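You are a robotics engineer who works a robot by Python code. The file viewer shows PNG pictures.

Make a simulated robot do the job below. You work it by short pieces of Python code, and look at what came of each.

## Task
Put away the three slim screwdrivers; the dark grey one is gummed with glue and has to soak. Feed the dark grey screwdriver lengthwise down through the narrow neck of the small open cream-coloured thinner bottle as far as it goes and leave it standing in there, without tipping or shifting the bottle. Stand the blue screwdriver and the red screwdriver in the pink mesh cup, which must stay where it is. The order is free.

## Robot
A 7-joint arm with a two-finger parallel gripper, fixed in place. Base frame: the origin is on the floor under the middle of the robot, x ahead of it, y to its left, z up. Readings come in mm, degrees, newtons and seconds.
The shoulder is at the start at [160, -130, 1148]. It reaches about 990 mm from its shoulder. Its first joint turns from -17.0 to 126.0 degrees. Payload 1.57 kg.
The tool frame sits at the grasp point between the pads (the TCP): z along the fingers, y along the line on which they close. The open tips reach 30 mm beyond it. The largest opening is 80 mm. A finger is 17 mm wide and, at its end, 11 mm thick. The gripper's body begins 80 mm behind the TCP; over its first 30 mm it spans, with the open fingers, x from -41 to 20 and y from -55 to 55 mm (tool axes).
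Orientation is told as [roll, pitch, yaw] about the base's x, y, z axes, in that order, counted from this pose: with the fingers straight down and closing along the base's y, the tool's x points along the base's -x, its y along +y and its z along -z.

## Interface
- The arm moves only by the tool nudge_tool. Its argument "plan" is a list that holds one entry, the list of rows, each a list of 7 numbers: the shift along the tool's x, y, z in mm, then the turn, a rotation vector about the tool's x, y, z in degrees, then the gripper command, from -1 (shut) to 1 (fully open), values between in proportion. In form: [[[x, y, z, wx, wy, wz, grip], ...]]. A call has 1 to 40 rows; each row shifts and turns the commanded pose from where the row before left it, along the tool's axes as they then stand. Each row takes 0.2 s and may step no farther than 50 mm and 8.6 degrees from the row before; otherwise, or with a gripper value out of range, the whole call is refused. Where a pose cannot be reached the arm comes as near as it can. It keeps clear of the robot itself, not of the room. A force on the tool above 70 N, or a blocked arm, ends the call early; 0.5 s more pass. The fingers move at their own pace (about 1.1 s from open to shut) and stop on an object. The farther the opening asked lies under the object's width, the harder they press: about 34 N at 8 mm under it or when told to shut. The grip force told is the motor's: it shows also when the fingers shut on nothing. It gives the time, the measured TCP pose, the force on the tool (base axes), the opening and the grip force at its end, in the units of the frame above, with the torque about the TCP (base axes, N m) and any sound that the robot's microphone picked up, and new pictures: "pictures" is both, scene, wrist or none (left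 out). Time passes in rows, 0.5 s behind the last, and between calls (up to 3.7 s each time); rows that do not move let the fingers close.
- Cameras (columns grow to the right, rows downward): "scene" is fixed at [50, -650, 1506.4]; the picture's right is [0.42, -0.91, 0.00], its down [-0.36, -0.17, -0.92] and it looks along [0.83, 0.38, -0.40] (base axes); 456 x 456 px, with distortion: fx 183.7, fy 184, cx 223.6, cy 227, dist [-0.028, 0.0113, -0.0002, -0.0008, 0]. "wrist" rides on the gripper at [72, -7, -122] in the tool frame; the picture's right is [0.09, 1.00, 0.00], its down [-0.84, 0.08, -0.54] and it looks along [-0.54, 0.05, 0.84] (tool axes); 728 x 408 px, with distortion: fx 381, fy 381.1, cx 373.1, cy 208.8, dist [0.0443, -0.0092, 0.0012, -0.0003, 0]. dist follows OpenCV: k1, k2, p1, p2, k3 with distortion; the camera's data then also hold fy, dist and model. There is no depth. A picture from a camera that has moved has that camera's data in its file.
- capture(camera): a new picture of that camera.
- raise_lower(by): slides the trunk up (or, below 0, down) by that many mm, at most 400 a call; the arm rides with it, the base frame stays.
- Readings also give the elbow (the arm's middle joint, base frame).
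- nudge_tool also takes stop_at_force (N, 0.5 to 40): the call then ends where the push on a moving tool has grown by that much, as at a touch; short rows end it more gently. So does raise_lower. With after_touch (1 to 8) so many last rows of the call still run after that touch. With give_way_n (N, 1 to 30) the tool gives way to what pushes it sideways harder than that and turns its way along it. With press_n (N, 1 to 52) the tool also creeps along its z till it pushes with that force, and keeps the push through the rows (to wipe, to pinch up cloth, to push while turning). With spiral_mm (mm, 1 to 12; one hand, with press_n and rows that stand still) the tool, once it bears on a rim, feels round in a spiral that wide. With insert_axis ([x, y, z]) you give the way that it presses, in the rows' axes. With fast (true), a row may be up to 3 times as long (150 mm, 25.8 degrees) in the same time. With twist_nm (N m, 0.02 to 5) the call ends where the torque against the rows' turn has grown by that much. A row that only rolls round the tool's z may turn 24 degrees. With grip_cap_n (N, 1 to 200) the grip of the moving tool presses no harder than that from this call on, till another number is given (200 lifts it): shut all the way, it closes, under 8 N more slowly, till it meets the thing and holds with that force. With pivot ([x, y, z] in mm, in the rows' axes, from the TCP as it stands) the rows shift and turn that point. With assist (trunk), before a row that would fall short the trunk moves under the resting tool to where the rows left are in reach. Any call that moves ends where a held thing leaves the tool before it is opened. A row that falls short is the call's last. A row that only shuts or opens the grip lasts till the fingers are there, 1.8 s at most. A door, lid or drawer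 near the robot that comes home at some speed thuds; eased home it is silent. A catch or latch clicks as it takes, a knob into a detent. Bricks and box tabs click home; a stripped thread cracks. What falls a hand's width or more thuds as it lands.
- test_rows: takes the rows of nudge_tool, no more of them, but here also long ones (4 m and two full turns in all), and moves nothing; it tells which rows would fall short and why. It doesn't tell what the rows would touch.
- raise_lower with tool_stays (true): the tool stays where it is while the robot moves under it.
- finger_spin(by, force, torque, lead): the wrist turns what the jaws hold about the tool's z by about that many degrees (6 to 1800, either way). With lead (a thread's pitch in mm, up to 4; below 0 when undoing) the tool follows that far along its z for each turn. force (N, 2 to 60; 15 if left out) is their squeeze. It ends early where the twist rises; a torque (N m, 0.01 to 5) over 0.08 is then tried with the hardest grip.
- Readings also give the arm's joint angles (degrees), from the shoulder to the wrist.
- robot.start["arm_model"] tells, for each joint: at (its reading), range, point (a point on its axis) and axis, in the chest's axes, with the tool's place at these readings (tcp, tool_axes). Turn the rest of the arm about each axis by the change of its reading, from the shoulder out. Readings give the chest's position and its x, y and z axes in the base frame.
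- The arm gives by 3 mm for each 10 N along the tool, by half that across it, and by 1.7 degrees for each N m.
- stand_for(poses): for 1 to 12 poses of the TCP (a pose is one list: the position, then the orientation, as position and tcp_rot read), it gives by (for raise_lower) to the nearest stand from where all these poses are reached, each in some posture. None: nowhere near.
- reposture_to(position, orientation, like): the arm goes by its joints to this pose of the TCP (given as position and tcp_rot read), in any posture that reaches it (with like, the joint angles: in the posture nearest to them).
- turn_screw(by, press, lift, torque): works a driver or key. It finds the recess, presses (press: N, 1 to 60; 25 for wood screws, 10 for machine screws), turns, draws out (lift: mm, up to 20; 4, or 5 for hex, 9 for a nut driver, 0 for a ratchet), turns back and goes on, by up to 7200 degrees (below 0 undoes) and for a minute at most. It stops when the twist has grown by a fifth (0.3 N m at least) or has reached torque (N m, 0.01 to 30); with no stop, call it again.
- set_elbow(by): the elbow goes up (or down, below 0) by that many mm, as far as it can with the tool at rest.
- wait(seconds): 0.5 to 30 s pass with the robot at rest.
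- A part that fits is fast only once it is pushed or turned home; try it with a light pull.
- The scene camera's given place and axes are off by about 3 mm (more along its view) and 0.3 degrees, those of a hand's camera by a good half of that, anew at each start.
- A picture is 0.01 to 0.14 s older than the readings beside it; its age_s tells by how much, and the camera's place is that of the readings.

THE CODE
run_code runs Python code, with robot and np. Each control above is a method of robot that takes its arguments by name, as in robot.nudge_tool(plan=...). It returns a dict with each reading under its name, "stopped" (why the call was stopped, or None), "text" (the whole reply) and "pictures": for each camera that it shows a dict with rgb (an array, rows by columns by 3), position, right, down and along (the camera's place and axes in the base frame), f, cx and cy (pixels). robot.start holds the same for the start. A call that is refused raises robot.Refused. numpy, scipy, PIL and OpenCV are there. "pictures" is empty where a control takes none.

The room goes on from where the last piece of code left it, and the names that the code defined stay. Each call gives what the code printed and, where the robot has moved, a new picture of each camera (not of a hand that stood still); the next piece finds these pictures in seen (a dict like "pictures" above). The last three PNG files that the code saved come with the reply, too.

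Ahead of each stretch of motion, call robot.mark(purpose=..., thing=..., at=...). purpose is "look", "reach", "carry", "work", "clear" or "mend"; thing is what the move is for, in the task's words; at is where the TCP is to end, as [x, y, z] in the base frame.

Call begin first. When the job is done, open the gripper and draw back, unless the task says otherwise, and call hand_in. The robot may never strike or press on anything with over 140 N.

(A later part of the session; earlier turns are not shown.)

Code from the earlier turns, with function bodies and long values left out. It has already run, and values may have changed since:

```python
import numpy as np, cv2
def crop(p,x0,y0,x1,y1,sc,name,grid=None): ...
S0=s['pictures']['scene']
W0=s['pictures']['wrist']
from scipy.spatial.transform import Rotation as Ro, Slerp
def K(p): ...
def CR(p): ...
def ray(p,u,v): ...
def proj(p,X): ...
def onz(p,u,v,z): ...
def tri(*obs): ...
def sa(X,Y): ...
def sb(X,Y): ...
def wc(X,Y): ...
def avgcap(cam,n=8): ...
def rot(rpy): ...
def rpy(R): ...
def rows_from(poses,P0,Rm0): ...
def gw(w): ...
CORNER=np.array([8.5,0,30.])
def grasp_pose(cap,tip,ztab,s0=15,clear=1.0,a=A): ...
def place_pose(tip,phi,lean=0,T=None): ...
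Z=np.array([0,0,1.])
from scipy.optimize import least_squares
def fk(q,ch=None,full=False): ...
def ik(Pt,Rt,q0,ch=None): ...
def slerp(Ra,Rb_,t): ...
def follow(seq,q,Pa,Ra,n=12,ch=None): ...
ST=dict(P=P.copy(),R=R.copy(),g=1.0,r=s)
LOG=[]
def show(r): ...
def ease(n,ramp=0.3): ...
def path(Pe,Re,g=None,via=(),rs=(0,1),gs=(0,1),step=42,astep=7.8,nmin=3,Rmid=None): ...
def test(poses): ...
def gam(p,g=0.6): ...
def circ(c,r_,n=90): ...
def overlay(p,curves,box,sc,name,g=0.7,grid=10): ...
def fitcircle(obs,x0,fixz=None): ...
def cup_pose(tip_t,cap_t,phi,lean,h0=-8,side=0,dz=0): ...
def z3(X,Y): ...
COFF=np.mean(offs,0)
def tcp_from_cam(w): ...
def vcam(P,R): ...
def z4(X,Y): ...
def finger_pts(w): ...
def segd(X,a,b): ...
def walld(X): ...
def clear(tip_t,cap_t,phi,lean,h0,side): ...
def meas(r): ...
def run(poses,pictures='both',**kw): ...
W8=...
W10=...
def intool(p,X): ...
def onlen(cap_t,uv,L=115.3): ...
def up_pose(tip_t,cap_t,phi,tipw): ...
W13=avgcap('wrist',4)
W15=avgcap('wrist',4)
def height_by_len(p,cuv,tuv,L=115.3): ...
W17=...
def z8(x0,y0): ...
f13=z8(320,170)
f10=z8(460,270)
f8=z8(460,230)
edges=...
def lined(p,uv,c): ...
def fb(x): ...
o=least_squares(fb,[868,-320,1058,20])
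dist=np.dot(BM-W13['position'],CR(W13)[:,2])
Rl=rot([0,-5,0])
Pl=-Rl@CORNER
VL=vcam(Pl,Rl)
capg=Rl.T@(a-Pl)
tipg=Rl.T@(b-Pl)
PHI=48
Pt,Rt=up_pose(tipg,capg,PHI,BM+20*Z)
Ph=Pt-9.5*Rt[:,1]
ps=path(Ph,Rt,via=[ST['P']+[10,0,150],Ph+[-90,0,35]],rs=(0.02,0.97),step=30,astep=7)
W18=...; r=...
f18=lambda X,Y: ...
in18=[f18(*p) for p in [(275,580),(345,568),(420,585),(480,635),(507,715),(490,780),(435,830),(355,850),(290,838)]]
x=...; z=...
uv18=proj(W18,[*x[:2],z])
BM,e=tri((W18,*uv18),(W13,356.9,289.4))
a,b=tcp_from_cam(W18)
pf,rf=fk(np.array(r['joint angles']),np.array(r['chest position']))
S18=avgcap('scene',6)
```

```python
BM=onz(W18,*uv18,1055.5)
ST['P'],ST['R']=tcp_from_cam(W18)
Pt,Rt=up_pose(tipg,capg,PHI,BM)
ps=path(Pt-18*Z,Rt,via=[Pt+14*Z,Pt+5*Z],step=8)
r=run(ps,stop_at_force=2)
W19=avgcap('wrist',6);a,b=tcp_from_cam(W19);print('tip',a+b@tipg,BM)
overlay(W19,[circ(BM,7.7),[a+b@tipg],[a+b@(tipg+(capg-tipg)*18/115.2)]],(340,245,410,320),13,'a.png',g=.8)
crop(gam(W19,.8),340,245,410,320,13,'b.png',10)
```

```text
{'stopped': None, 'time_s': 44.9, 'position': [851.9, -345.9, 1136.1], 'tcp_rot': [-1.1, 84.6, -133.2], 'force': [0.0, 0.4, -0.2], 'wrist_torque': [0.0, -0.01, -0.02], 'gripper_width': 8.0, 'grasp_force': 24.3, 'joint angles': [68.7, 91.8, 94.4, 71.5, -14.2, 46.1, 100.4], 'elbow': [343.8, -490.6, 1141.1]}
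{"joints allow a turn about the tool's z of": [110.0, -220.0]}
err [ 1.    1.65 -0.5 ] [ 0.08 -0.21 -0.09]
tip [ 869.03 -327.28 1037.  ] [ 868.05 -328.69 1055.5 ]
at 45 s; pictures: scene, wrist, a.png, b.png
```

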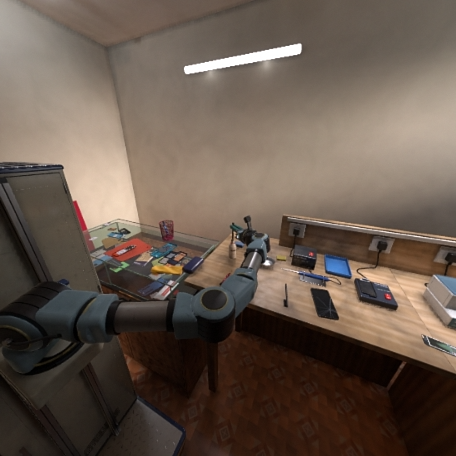

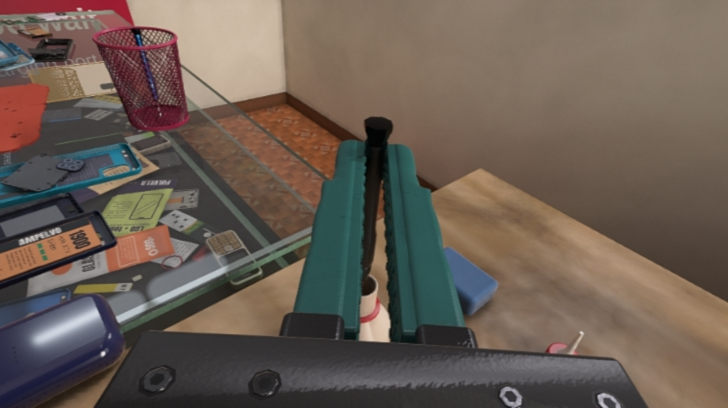

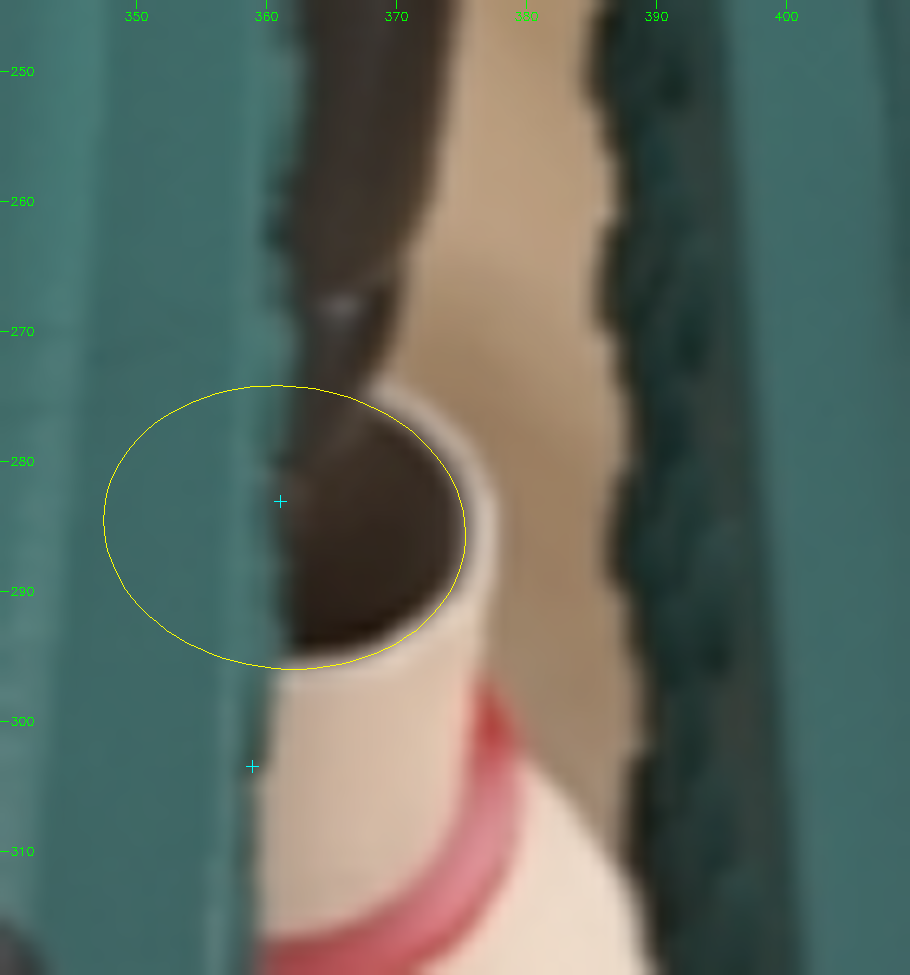

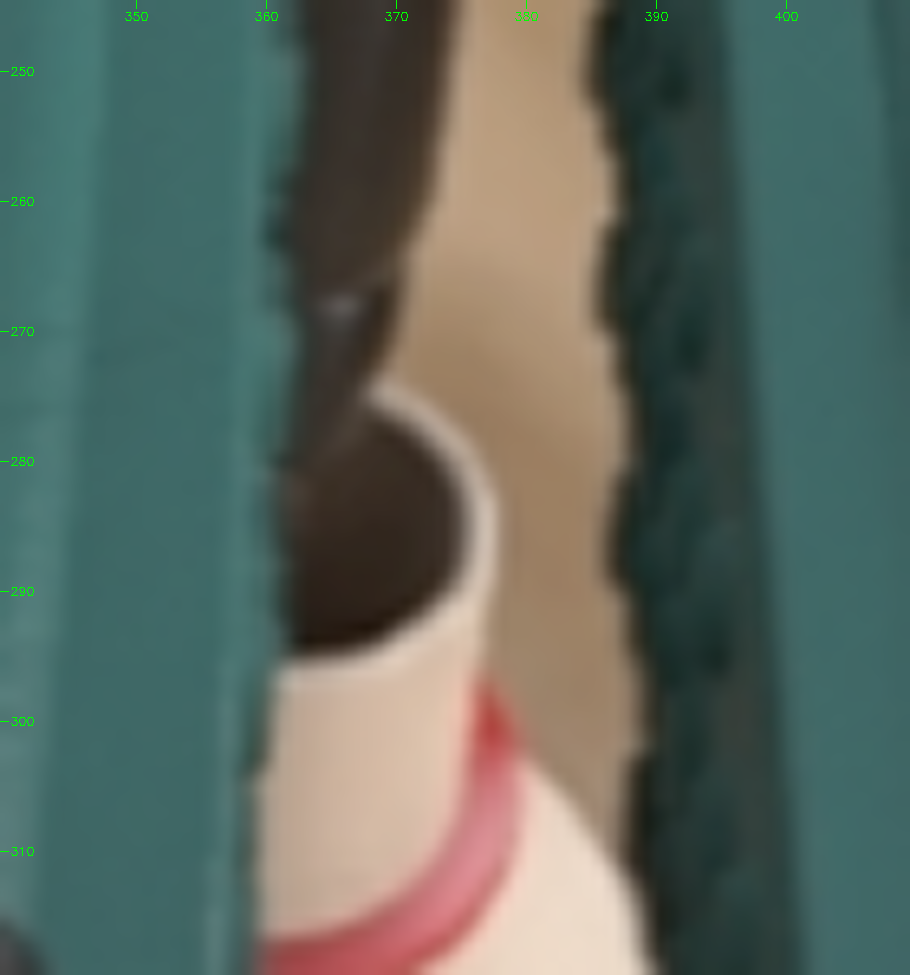

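```python
a,b=tcp_from_cam(W19);BM2=onz(W19,361.5,284.2,1055.5);print(BM2,a+b@tipg)
ST['P']=a
Pt,Rt=up_pose(tipg,capg,PHI,BM2)
print(Pt-a,Ro.from_matrix(Rt@ST['R'].T).as_rotvec(degrees=True),'finger low',(Pt-84.5*Z+Rt@[-8.5,0,30])[2])
ps=[(Pt-h*Z,Rt,-1) for h in (21,26,31,36,41,46,51,56,61,66,71,76,80,83,84.5)]
robot.mark(purpose='carry',thing='dark grey screwdriver',at=ps[-1][0].tolist())
r=run(ps,stop_at_force=2)
W20=avgcap('wrist',6);a,b=tcp_from_cam(W20);print('tip',a+b@tipg,BM)
overlay(W20,[circ(BM,7.7),circ([*BM[:2],1015],20.7)],(280,90,480,350),4,'a.png',g=.8)
```

```text
[ 868.33 -328.44 1055.5 ] [ 869.03 -327.28 1037.  ]
[-0.34 -1.   18.6 ] [-0.03  0.07  0.03] finger low 1058.6146590999208
{'stopped': "stopped in row 3: the force on the tool changed by as much as was asked; the commanded pose now lies on the row's line, as far along as the tool got", 'time_s': 46.1, 'position': [851.5, -347.9, 1129.8], 'tcp_rot': [-1.4, 84.6, -133.4], 'force': [0.3, 0.2, -0.6], 'wrist_torque': [0.0, -0.02, -0.01], 'gripper_width': 8.0, 'grasp_force': 24.7, 'joint angles': [68.7, 92.2, 94.1, 71.4, -13.9, 46.2, 99.7], 'elbow': [341.3, -495.4, 1136.4]}
{"joints allow a turn about the tool's z of": [110.0, -220.0], 'stopped in row 3': "the force on the tool changed by as much as was asked; the commanded pose now lies on the row's line, as far along as the tool got"}
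err [ 0.75  0.15 59.98] [ 0.1  -0.24  0.02]
tip [ 869.6  -327.72 1031.28] [ 868.05 -328.69 1055.5 ]
at 46 s; pictures: scene, wrist, a.png
```

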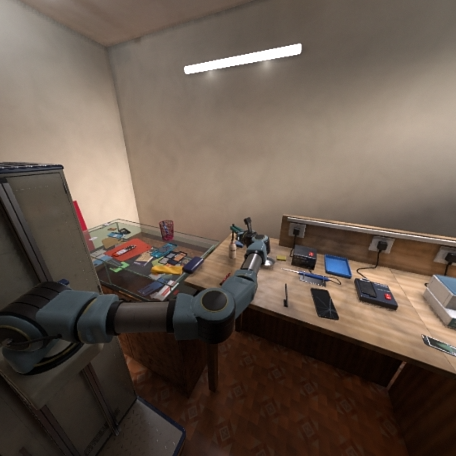

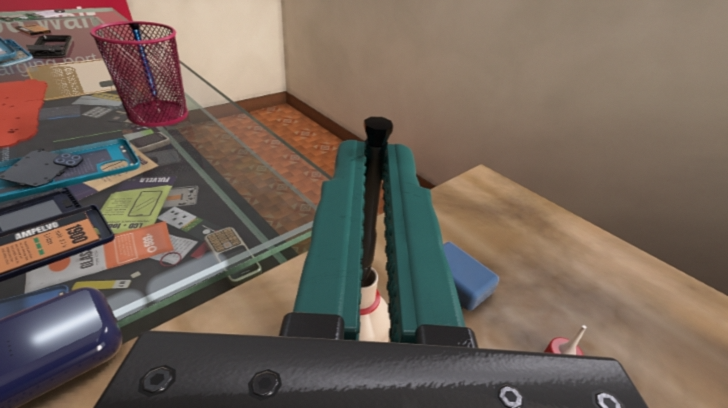

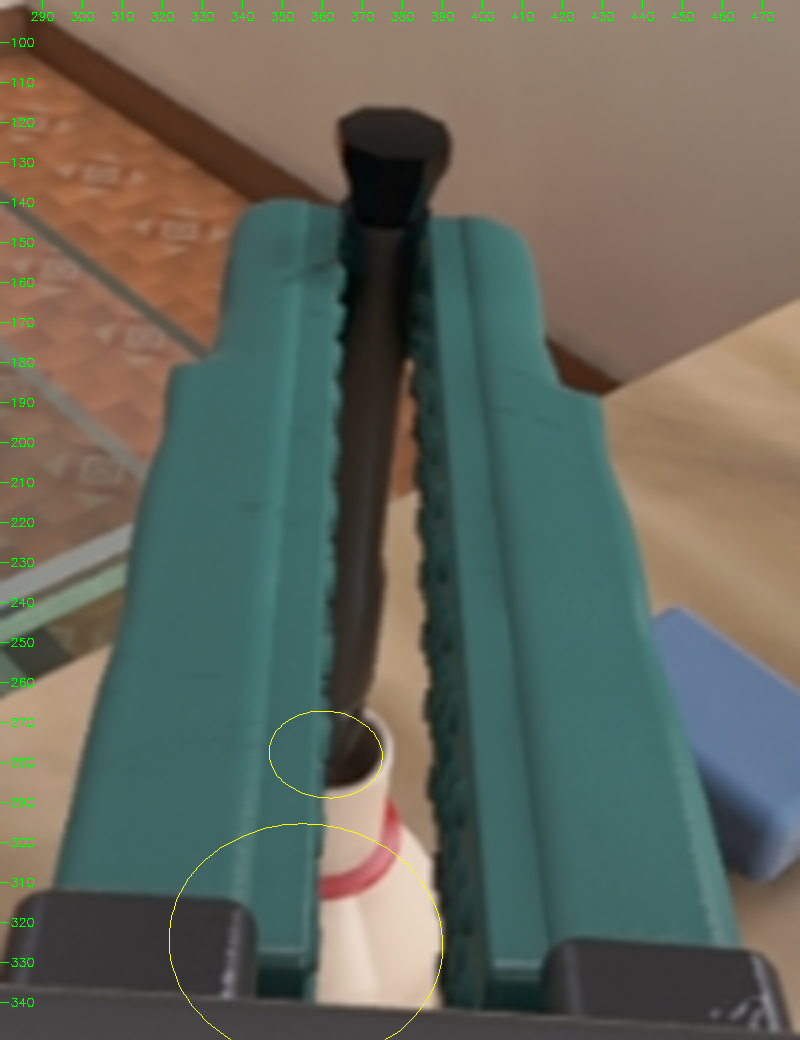

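```python
print(r['text'])
for q in LOG[-3:]:
    pf,rf=fk(np.array(q['joint angles']),np.array(q['chest position']));print(pf+rf@tipg, np.array(q['position'])+rot(q['tcp_rot'])@tipg)
crop(gam(W20,.6),340,245,410,320,13,'b.png',10)
overlay(W13,[circ(BM,7.7),circ([*BM[:2],950],19.5)],(330,185,410,305),9,'a.png',g=.8)
overlay(W10,[circ([*BM[:2],950],19.5)],(460,270,560,360),8,'c.png',g=.8)
```

```text
time_s: 46.1
position: [851.5, -347.9, 1129.8]
tcp_rot: [-1.4, 84.6, -133.4]
force: [0.3, 0.2, -0.6]
wrist_torque: [0.0, -0.02, -0.01]
gripper_width: 8.0
grasp_force: 24.7
joint angles: [68.7, 92.2, 94.1, 71.4, -13.9, 46.2, 99.7]
elbow: [341.3, -495.4, 1136.4]
joints allow a turn about the tool's z of: [110.0, -220.0]
trunk travel left (down, up): [-722.0, 68.0]
chest position: [160.1, -0.8, 1146.1]
chest axes: [[1.0, 0.0, -0.0006], [0.0, 1.0, 0.0005], [0.0006, -0.0005, 1.0]]
stopped in row 3: the force on the tool changed by as much as was asked; the commanded pose now lies on the row's line, as far along as the tool got
[ 864.21 -325.4  1076.4 ] [ 864.48 -324.21 1075.17]
[ 868.33 -329.53 1037.02] [ 869.87 -326.57 1037.19]
[ 868.24 -329.52 1031.57] [ 869.4  -328.5  1030.89]
at 46 s; pictures: b.png, a.png, c.png
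```

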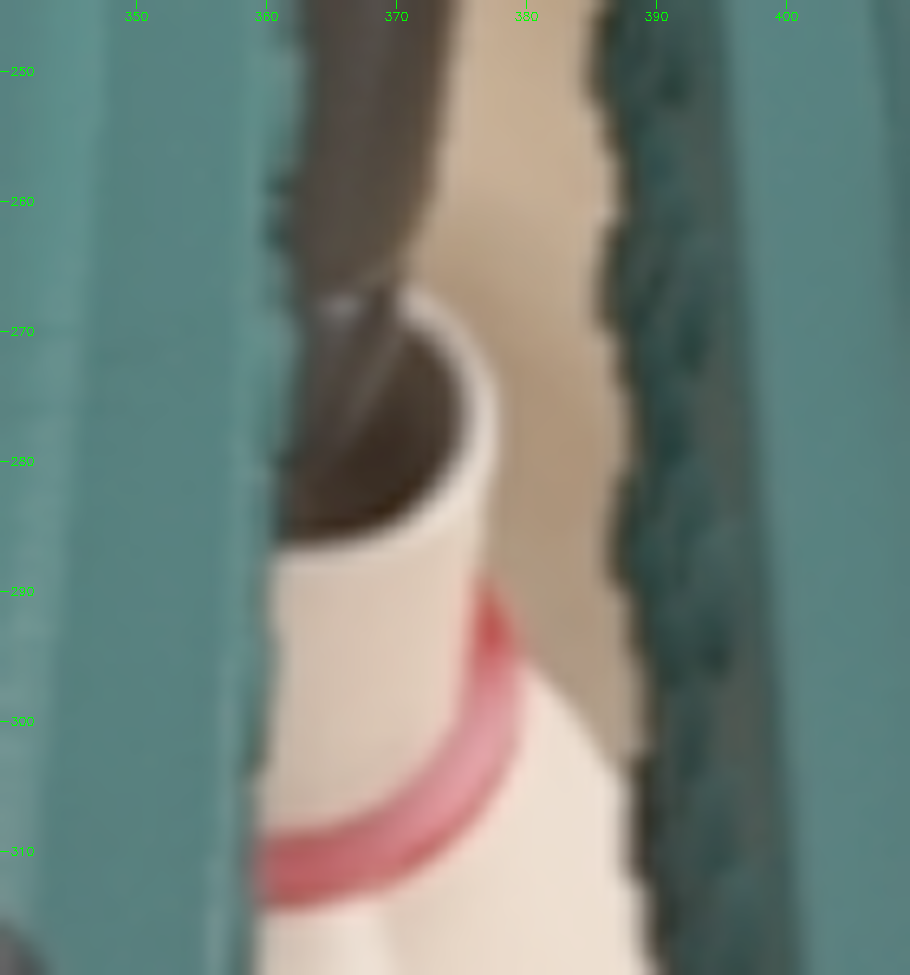

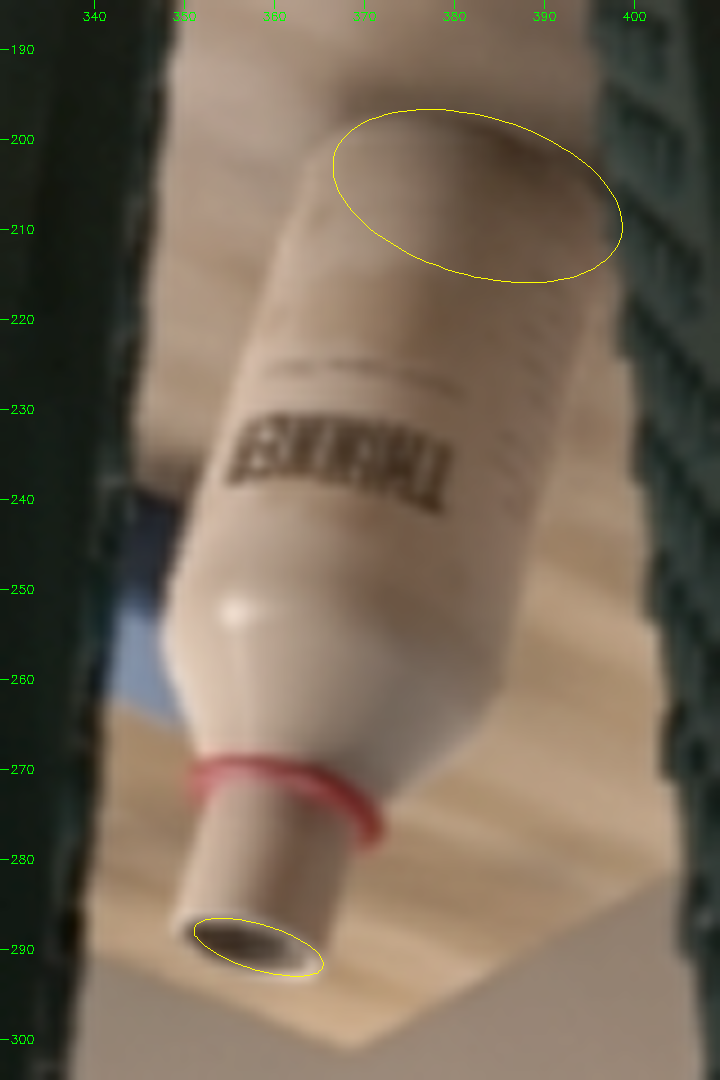

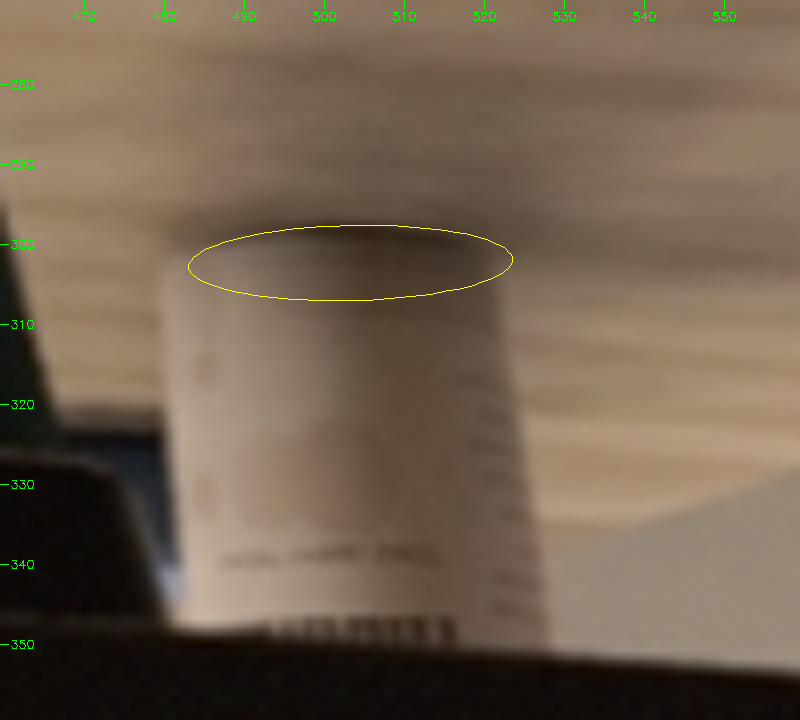

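```python
def gray(p): return cv2.cvtColor(p['rgb'],cv2.COLOR_RGB2GRAY)
mask=np.full((408,728),255,np.uint8)
cv2.fillPoly(mask,[np.array([[325,105],[425,105],[485,325],[640,345],[670,408],[85,408],[125,318],[275,305]],np.int32)],0)
def track(views):
    g0=gray(views[0]);p0=cv2.goodFeaturesToTrack(g0,500,0.005,6,mask=mask);out=[p0[:,0]];ok=np.ones(len(p0),bool)
    for v in views[1:]:
        src=np.array([[50,150],[650,200],[650,350],[50,330],[300,250]],float)
        H,_=cv2.findHomography(src,proj(v,[onz(views[0],*q,950) for q in src]))
        g1=cv2.warpPerspective(gray(v),H,(728,408),flags=cv2.INTER_CUBIC|cv2.WARP_INVERSE_MAP)
        g1=np.clip(g1*(g0[mask>0][20000:].mean()/g1[mask>0][20000:].mean()),0,255).astype(np.uint8)
        hp=lambda g:np.clip(128+1.5*(g.astype(float)-cv2.GaussianBlur(g.astype(float),(0,0),4)),0,255).astype(np.uint8)
        p1,st,er=cv2.calcOpticalFlowPyrLK(hp(g0),hp(g1),p0,None,winSize=(13,13),maxLevel=1)
        q=cv2.perspectiveTransform(p1,H)[:,0];qi=np.clip(q.round().astype(int),0,[727,407])
        ok&=(st[:,0]>0)&(er[:,0]<7)&(mask[qi[:,1],qi[:,0]]>0)&(q[:,0]>7)&(q[:,1]>7);out.append(q)
    return np.array(out)[:,ok]
def moved(p,x):
    q=dict(p);M=Ro.from_rotvec(x[3:],degrees=True).as_matrix()@CR(p);q.update(position=p['position']+x[:3],right=M[:,0],down=M[:,1],along=M[:,2]);return q
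def ba(views):
    T=track(views);n=len(views)
    Nn=[np.c_[cv2.undistortPoints(T[i][:,None].astype(float),K(W0),np.array(W0['dist']))[:,0],np.ones(T.shape[1])] for i in range(n)]
    def pts(x):
        vs=[moved(v,x[6*i:6*i+6]) for i,v in enumerate(views)];A=0;b=0
        for v,N in zip(vs,Nn):
            d=N@CR(v).T;d/=np.linalg.norm(d,axis=1)[:,None];M=np.eye(3)-d[:,:,None]*d[:,None,:];A=A+M;b=b+M@v['position']
        X=np.linalg.solve(A,b[...,None])[...,0];e=[]
        for v,N in zip(vs,Nn):
            Xc=(X-v['position'])@CR(v);e.append(381*(Xc[:,:2]/Xc[:,2:]-N[:,:2]))
        return X,np.array(e),vs
    X,e,_=pts(np.zeros(6*n));Xp=np.array([onz(views[0],*q,950) for q in T[0]])
    flat=(abs(X[:,2]-950)<15)
    def f(x):
        X,e,_=pts(x);return np.r_[e.ravel()/.12,(X[flat,2]-951)/6,np.repeat(x/np.tile([.7]*3+[.1]*3,n)/3,9)]
    o=least_squares(f,np.zeros(6*n),loss='cauchy',jac=lambda x:np.array([(f(x+e*1e-3)-f(x))/1e-3 for e in np.eye(6*n)]).T)
    X,e,vs=pts(o.x);print(T.shape,o.x.reshape(n,6),np.median(abs(e)),np.percentile(X[flat,2],[10,25,50,75,90]))
    wood=flat&(Xp[:,1]<-215);print('wood',X[wood,2].round())
    return vs
vs=ba([W19,W18,W20])
def edge_fit(p,c,z,angs,r0=7.7):
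    from scipy.ndimage import map_coordinates
    g=gray(p).astype(float);out=[]
    for t in np.radians(angs):
        rr=np.linspace(r0-2.5,r0+1.6,60);q=proj(p,np.c_[c[0]+rr*np.cos(t),c[1]+rr*np.sin(t),np.full(60,z)])
        v=map_coordinates(g,[q[:,1],q[:,0]],order=3);d=np.maximum(np.diff(v),0)**3
        out.append(tuple((d@((q[1:]+q[:-1])/2))/d.sum()))
    return out
angs=np.arange(48-172,48-50,8)
obs=[(v,edge_fit(v,onz(v,*uv,1055.5),1055.5,a_)) for v,uv,a_ in zip(vs,[(361.5,284.2),tuple(uv18),(361.5,276)],[angs,np.arange(48-190,48+15,8),angs])]
x,e=fitcircle(obs,[*BM,7.7]);print(x,e.std())
for v,o_ in obs: print(fitcircle([(v,o_)],x,fixz=x[2])[0])
a,b=tcp_from_cam(vs[2]);nose=a+b@(tipg+(capg-tipg)*23.2/115.2);print('nose',nose)
dF=np.array([np.cos(np.radians(PHI)),np.sin(np.radians(PHI)),0]);print('mouth-nose fwd,left,up',(x[:3]-nose)@dF,(x[:3]-nose)@np.cross(Z,dF),x[2]-nose[2])
```

```text
(3, 89, 2) [[ 0.03 -0.01  0.05 -0.03 -0.04  0.07]
 [ 0.27  0.58  0.3   0.03 -0.02 -0.04]
 [-0.3  -0.57 -0.45 -0.01  0.04 -0.03]] 0.040352092959519 [943.51 949.77 951.2  953.44 954.03]
wood []
[ 871.18 -325.95 1050.97    7.76] 0.3088545068115064
[ 871.29 -325.89 1050.97    7.76]
[ 870.87 -325.7  1050.97    7.82]
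[ 871.35 -325.97 1050.97    7.89]
nose [ 869.13 -328.41 1053.94]
mouth-nose fwd,left,up 3.2055024028388646 0.12510220494273147 -2.970624227744338
at 46 s; pictures: none, as the robot has not moved
```

```python
ST['P'],_=tcp_from_cam(vs[2])
BM=np.array([*(nose+2.7*dF)[:2],1051.5])
Pt,Rt=up_pose(tipg,capg,PHI,BM)
h0=Pt[2]-ST['P'][2];print(h0,Pt-ST['P'],Ro.from_matrix(Rt@ST['R'].T).as_rotvec(degrees=True))
ps=[(Pt-h*Z,Rt,-1) for h in (h0,h0+1.5,25,29,34,39,44,49,54,59,64,69,74,78,81.5,83.5)]
robot.mark(purpose='carry',thing='dark grey screwdriver',at=ps[-1][0].tolist())
r=run(ps,stop_at_force=2)
W21=avgcap('wrist',6);a,b=tcp_from_cam(W21);print('tip',a+b@tipg,BM)
overlay(W21,[circ(x[:3],7.7),circ([*x[:2],1012],20.7)],(280,90,480,350),4,'a.png',g=.8)
```

```text
20.86148682548469 [ 2.11  2.17 20.86] [-0.1   0.24 -0.02]
{'stopped': None, 'time_s': 49.6, 'position': [853.6, -346.7, 1068.9], 'tcp_rot': [-3.4, 84.1, -135.4], 'force': [0.1, -0.6, 0.0], 'wrist_torque': [-0.01, -0.01, 0.01], 'gripper_width': 8.0, 'grasp_force': 23.8, 'joint angles': [68.3, 96.5, 91.4, 70.7, -14.0, 45.8, 94.8], 'elbow': [342.3, -485.2, 1105.0]}
{"joints allow a turn about the tool's z of": [110.0, -150.0]}
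err [ 0.24 -0.48  2.29] [-0.09  0.26 -0.04]
tip [ 870.82 -326.42  970.6 ] [ 870.94 -326.41 1051.5 ]
at 50 s; pictures: scene, wrist, a.png
```

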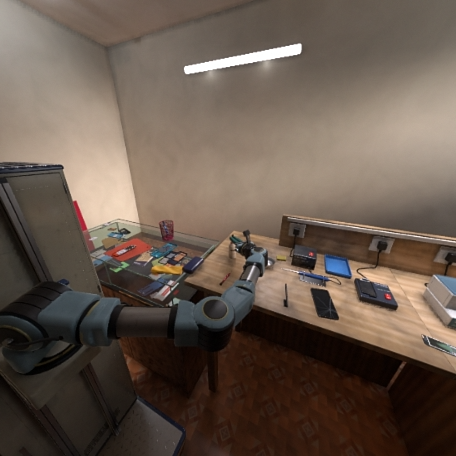

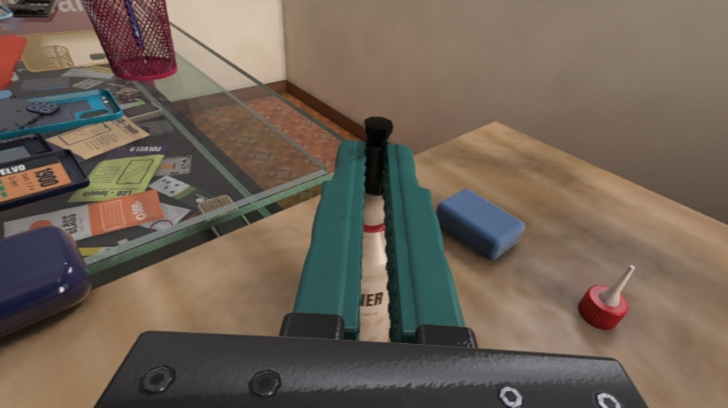

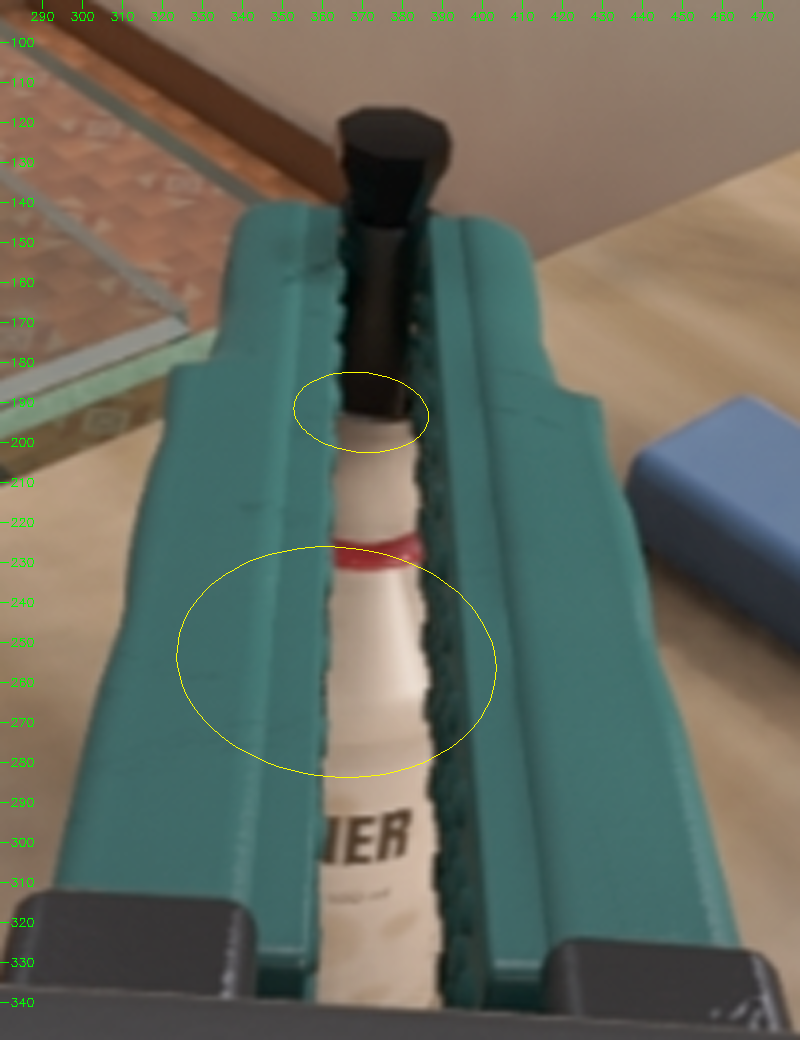

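```python
for c in ([868.05,-328.69,1055.5],[869,-327.8,1054],[871.18,-325.95,1051]):
    print(c,proj(W21,np.array(c)-7.7*dF))
crop(gam(W21,.55),345,160,405,245,12,'a.png',10)
pf,rf=fk(np.array(r['joint angles']),np.array(r['chest position']));print(pf+rf@tipg,r['chest position'],'finger low',a+b@[-8.5,0,30])
# near inner lip, in four views
print(tri((vs[1],366.8,334.8),(vs[0],362.5,294.8),(vs[2],363,286.2),(W21,370.5,193.8)))
print(tri((W18,366.8,334.8),(W19,362.5,294.8),(W20,363,286.2),(W21,370.5,193.8)))
vs2=ba([W20,W18,W19,W21])
X,e=tri((vs2[1],366.8,334.8),(vs2[2],362.5,294.8),(vs2[0],363,286.2),(vs2[3],370.5,193.8));print(X+7.7*dF,e)
a2,b2=tcp_from_cam(vs2[3]);print(a2+b2@tipg,a2+b2@capg,a2+b2@[-8.5,0,30])
S21=avgcap('scene',6);crop(S21,212,225,262,265,14,'b.png',10);crop(S18,212,225,262,265,14,'c.png',10)
```

```text
[868.05, -328.69, 1055.5] [368.98 199.9 ]
[869, -327.8, 1054] [369.01 200.85]
[871.18, -325.95, 1051] [369.45 202.39]
[ 869.31 -327.69  970.14] [160.1, -0.9, 1146.2] finger low [ 873.06 -324.03 1058.2 ]
(array([ 861.47, -336.85, 1060.44]), [0.7, 0.3, 0.9, 0.4])
(array([ 860.7 , -337.6 , 1061.64]), [0.3, 0.3, 0.7, 0.3])
(4, 27, 2) [[-0.01 -0.35  0.21 -0.02  0.03 -0.04]
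 [ 0.34  0.32 -0.16  0.11 -0.02 -0.09]
 [ 0.35  0.11  0.6  -0.03 -0.02  0.04]
 [-0.73 -0.08 -0.92 -0.08 -0.02  0.08]] 0.08913153398190658 [942.97 949.45 952.27 955.34 956.36]
wood [952.]
[ 868.4  -329.35 1057.57] [0.3, 0.3, 0.8, 0.9]
[ 870.   -326.61  969.57] [ 870.46 -326.38 1084.71] [ 872.21 -324.1  1057.17]
at 50 s; pictures: a.png, b.png, c.png
```

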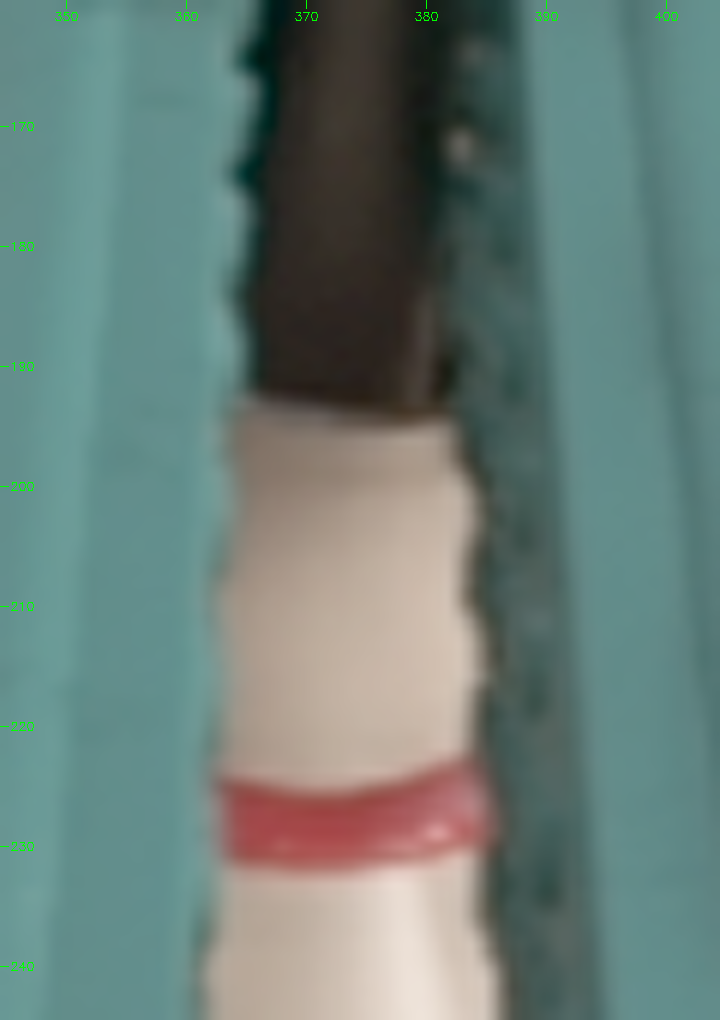

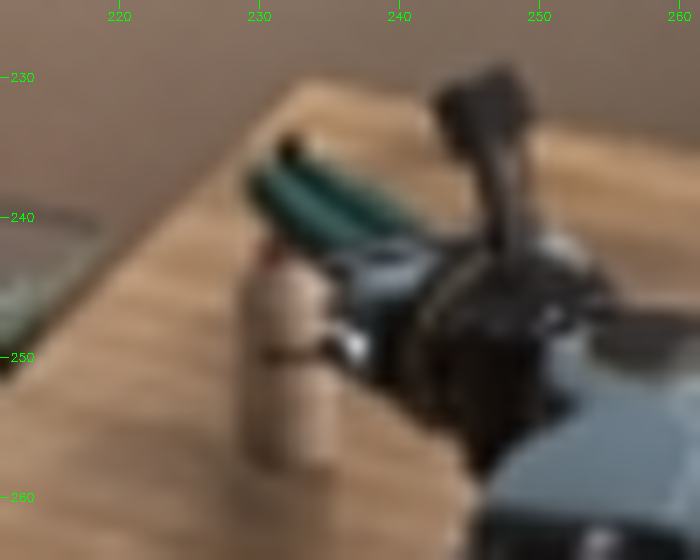

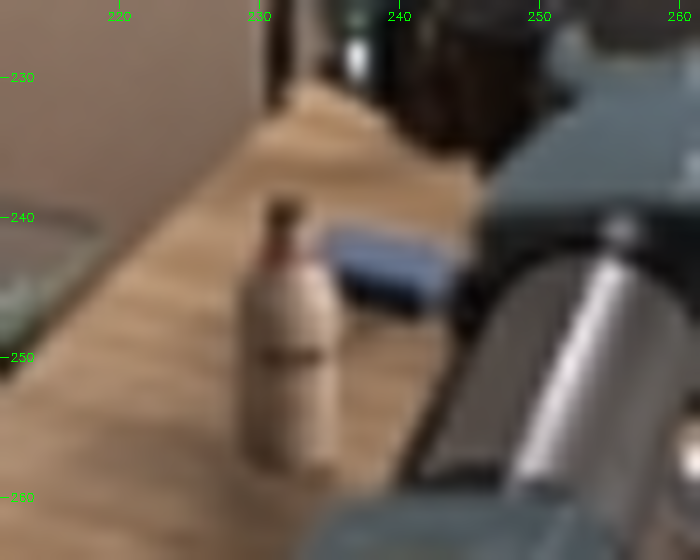

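```python
S21=avgcap('scene',16)
from scipy.ndimage import shift as ndshift
def sub(A_,B_,box):
    x0,y0,x1,y1=box;A_=A_['rgb'].astype(float)[220:270,215:250];B_=B_['rgb'].astype(float)[220:270,215:250]
    sl=np.s_[y0-220:y1-220,x0-215:x1-215];best=[]
    for dx in np.arange(-.8,.8,.02):
        a=ndshift(A_,(0,dx,0),order=3,mode='nearest')[sl].ravel();best.append((np.corrcoef(a,B_[sl].ravel())[0,1],dx))
    return np.round(max(best),3)
for nm,box in dict(ring=(228,242,232,244),shoulder=(226,244,231,248),mid=(226,248,231,252),low=(226,252,231,257),base=(226,254,239,259),ref=(208,240,222,252)).items():
    print(nm,sub(S18,S21,box),sub(S0,S18,box))
D=np.clip(128+4*(S21['rgb'].astype(float)-S18['rgb']),0,255).astype(np.uint8);crop(D,212,225,262,265,14,'a.png',10)
# heights of ring and label from the side view; where do they show now?
for zm in (1051,1055.5,1058):
    c=onz(W18,*uv18,zm)
    def zat(uv,rad):
        o,d=ray(W13,*uv);t=(np.linalg.norm(c[:2]-o[:2])-rad)/np.linalg.norm(d[:2]);return (o+t*d)[2]
    dz=zm-zat((356.9,289.4),0)
    zr=zat((361.3,269.0),11.8)+dz;zl=zat(f13(395,446),20.7)+dz
    def fw(p,uv,z,rad): return round((onz(p,*uv,z)-c)@dF+rad,1)
    print(zm,round(zr,1),round(zl,1),'W20 ring',fw(W20,(362,314.3),zr,11.8),'W21 lip',fw(vs2[3],(372,193.8),zm,7.7),'ring',fw(vs2[3],(371,231.8),zr,11.8),'small text',fw(vs2[3],(366,314),zl,20.7))
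```

```text
ring [ 1.   -0.18] [1. 0.]
shoulder [ 1.   -0.04] [1.   0.02]
mid [1.  0.1] [ 1.   -0.02]
low [ 1.   -0.02] [1.   0.04]
base [1.   0.02] [1.   0.02]
numpy/lib/_function_base_impl.py:571: RuntimeWarning: Mean of empty slice.
  avg = a.mean(axis, **keepdims_kw)
numpy/_core/_methods.py:136: RuntimeWarning: invalid value encountered in divide
  ret = um.true_divide(
numpy/lib/_function_base_impl.py:3057: RuntimeWarning: Degrees of freedom <= 0 for slice
  c = cov(x, y, rowvar, dtype=dtype)
numpy/lib/_function_base_impl.py:2914: RuntimeWarning: divide by zero encountered in divide
  c *= np.true_divide(1, fact)
numpy/lib/_function_base_impl.py:2914: RuntimeWarning: invalid value encountered in multiply
  c *= np.true_divide(1, fact)
ref [ nan -0.8] [ nan -0.8]
1051 1032.8 985.5 W20 ring 1.9 W21 lip 5.5 ring 4.3 small text 1.8
1055.5 1037.5 990.6 W20 ring 1.6 W21 lip 2.5 ring 2.3 small text 1.3
1058 1040.1 993.4 W20 ring 1.4 W21 lip 0.8 ring 1.1 small text 1.0
at 50 s; pictures: a.png
```

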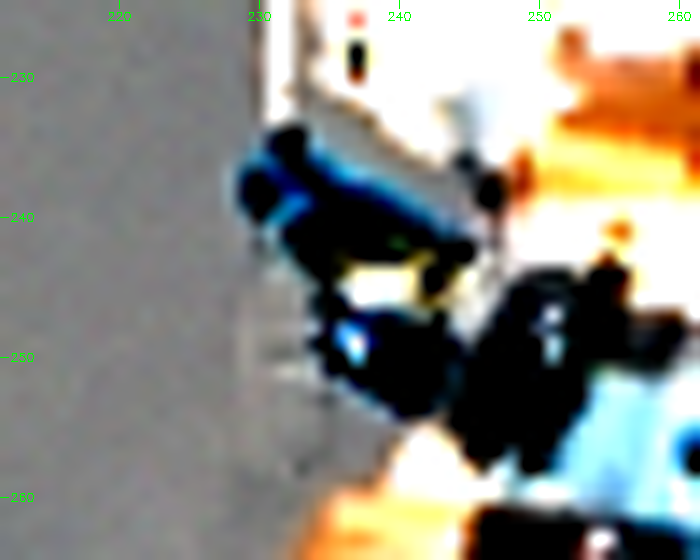

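```python
P1=ST['P'].copy();R1=ST['R'].copy()
robot.mark(purpose='mend',thing='dark grey screwdriver',at=(P1-3.5*dF).tolist())
r=run([(P1-t*dF,R1,-1) for t in (0.9,2.0,3.0,3.5)])
W22=avgcap('wrist',6);S22=avgcap('scene',16)
crop(gam(W22,.55),345,160,405,245,12,'a.png',10)
for nm,box in dict(ring=(228,242,232,244),shoulder=(226,244,231,248),mid=(226,248,231,252),low=(226,252,231,257),base=(226,254,239,259)).items():
    print(nm,sub(S18,S22,box))
D=np.clip(128+4*(S22['rgb'].astype(float)-S18['rgb']),0,255).astype(np.uint8);crop(D,212,225,262,265,14,'b.png',10)
print(proj(W22,np.array([868.05,-328.69,1055.5])-7.7*dF))
```

```text
{'stopped': None, 'time_s': 50.5, 'position': [851.7, -349.1, 1068.2], 'tcp_rot': [-3.5, 84.3, -135.4], 'force': [0.4, -0.4, 0.5], 'wrist_torque': [0.0, -0.05, 0.01], 'gripper_width': 8.0, 'grasp_force': 24.5, 'joint angles': [68.6, 96.6, 91.3, 70.7, -13.8, 46.1, 94.6], 'elbow': [343.6, -487.5, 1103.1]}
{"joints allow a turn about the tool's z of": [110.0, -150.0]}
err [ 0.37 -0.37  0.05] [0.02 0.1  0.05]
ring [1.   0.04]
shoulder [1.   0.22]
mid [1.   0.22]
low [1.   0.02]
base [1.   0.12]
[369.05 190.57]
at 51 s; pictures: scene, wrist, a.png, b.png
```

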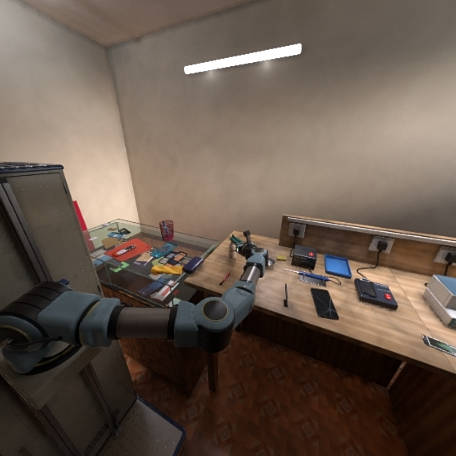

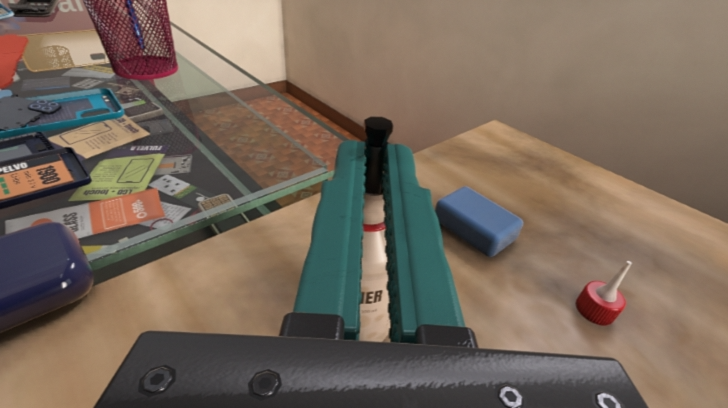

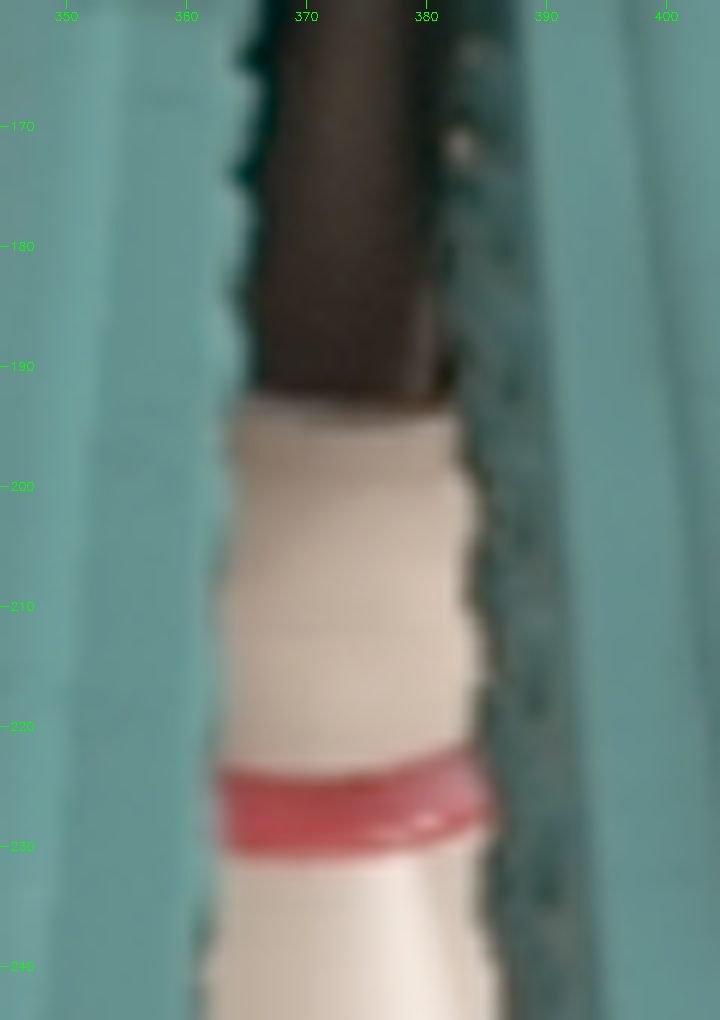

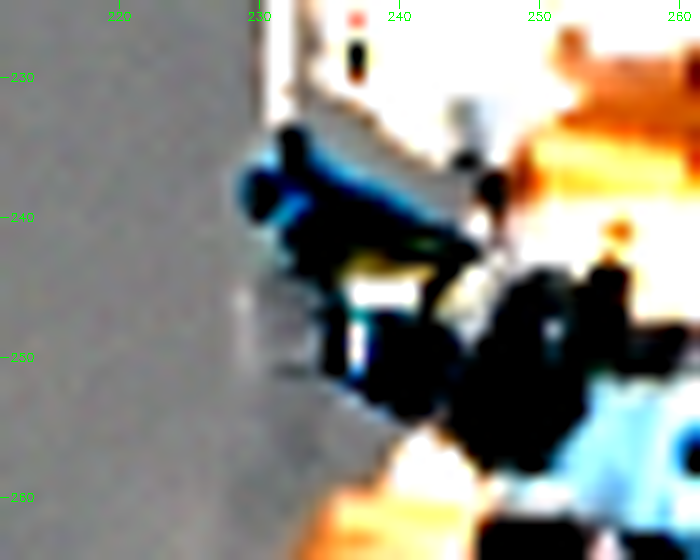

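```python
P1=ST['P']+0.8*dF+0.8*Z;R1=ST['R'].copy()
Pe=P1-50*dF+25*Z
robot.mark(purpose='clear',thing='dark grey screwdriver',at=Pe.tolist())
Psave=ST['P'].copy();ST['P']=P1+1.0*Z;ST['g']=gw(30)
back=path(Pe,R1,step=22);ST['P']=Psave
r=run([(P1,R1,gw(14)),(P1+.5*Z,R1,gw(22)),(P1+1*Z,R1,gw(30))]+back)
print(r['text'])
W23=avgcap('wrist',6);S23=avgcap('scene',16)
B0=np.array([868.05,-328.69,1055.5])
overlay(W23,[circ(B0,7.7),circ([*B0[:2],950],19.5)],(290,80,450,330),4,'a.png',g=.8)
for nm,box in dict(ring=(228,242,232,244),shoulder=(226,244,231,248),mid=(226,248,231,252),low=(226,252,231,257),base=(226,254,239,259)).items():
    print(nm,sub(S0,S23,box))
crop(gam(W23,.7),330,90,410,170,12,'b.png',10)
```

```text
{'stopped': None, 'time_s': 52.5, 'position': [818.2, -383.9, 1094.1], 'tcp_rot': [-4.7, 84.2, -136.8], 'force': [-0.2, -0.9, 0.7], 'wrist_torque': [-0.01, 0.01, 0.04], 'gripper_width': 30.0, 'grasp_force': 0.1, 'joint angles': [73.7, 94.8, 92.6, 72.7, -14.1, 49.5, 96.9], 'elbow': [311.8, -503.9, 1114.5]}
{"joints allow a turn about the tool's z of": [110.0, -170.0]}
err [-0.37  0.93  0.67] [ 0.06  0.19 -0.13]
time_s: 52.5
position: [818.2, -383.9, 1094.1]
tcp_rot: [-4.7, 84.2, -136.8]
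force: [-0.2, -0.9, 0.7]
wrist_torque: [-0.01, 0.01, 0.04]
gripper_width: 30.0
grasp_force: 0.1
joint angles: [73.7, 94.8, 92.6, 72.7, -14.1, 49.5, 96.9]
elbow: [311.8, -503.9, 1114.5]
joints allow a turn about the tool's z of: [110.0, -170.0]
trunk travel left (down, up): [-722.0, 68.0]
chest position: [160.1, -0.9, 1146.3]
chest axes: [[1.0, 0.0001, -0.0005], [-0.0001, 1.0, 0.0005], [0.0005, -0.0005, 1.0]]
ring [1.   0.14]
shoulder [1.   0.32]
mid [1.   0.28]
low [1.   0.14]
base [1.  0.1]
at 53 s; pictures: scene, wrist, a.png, b.png
```

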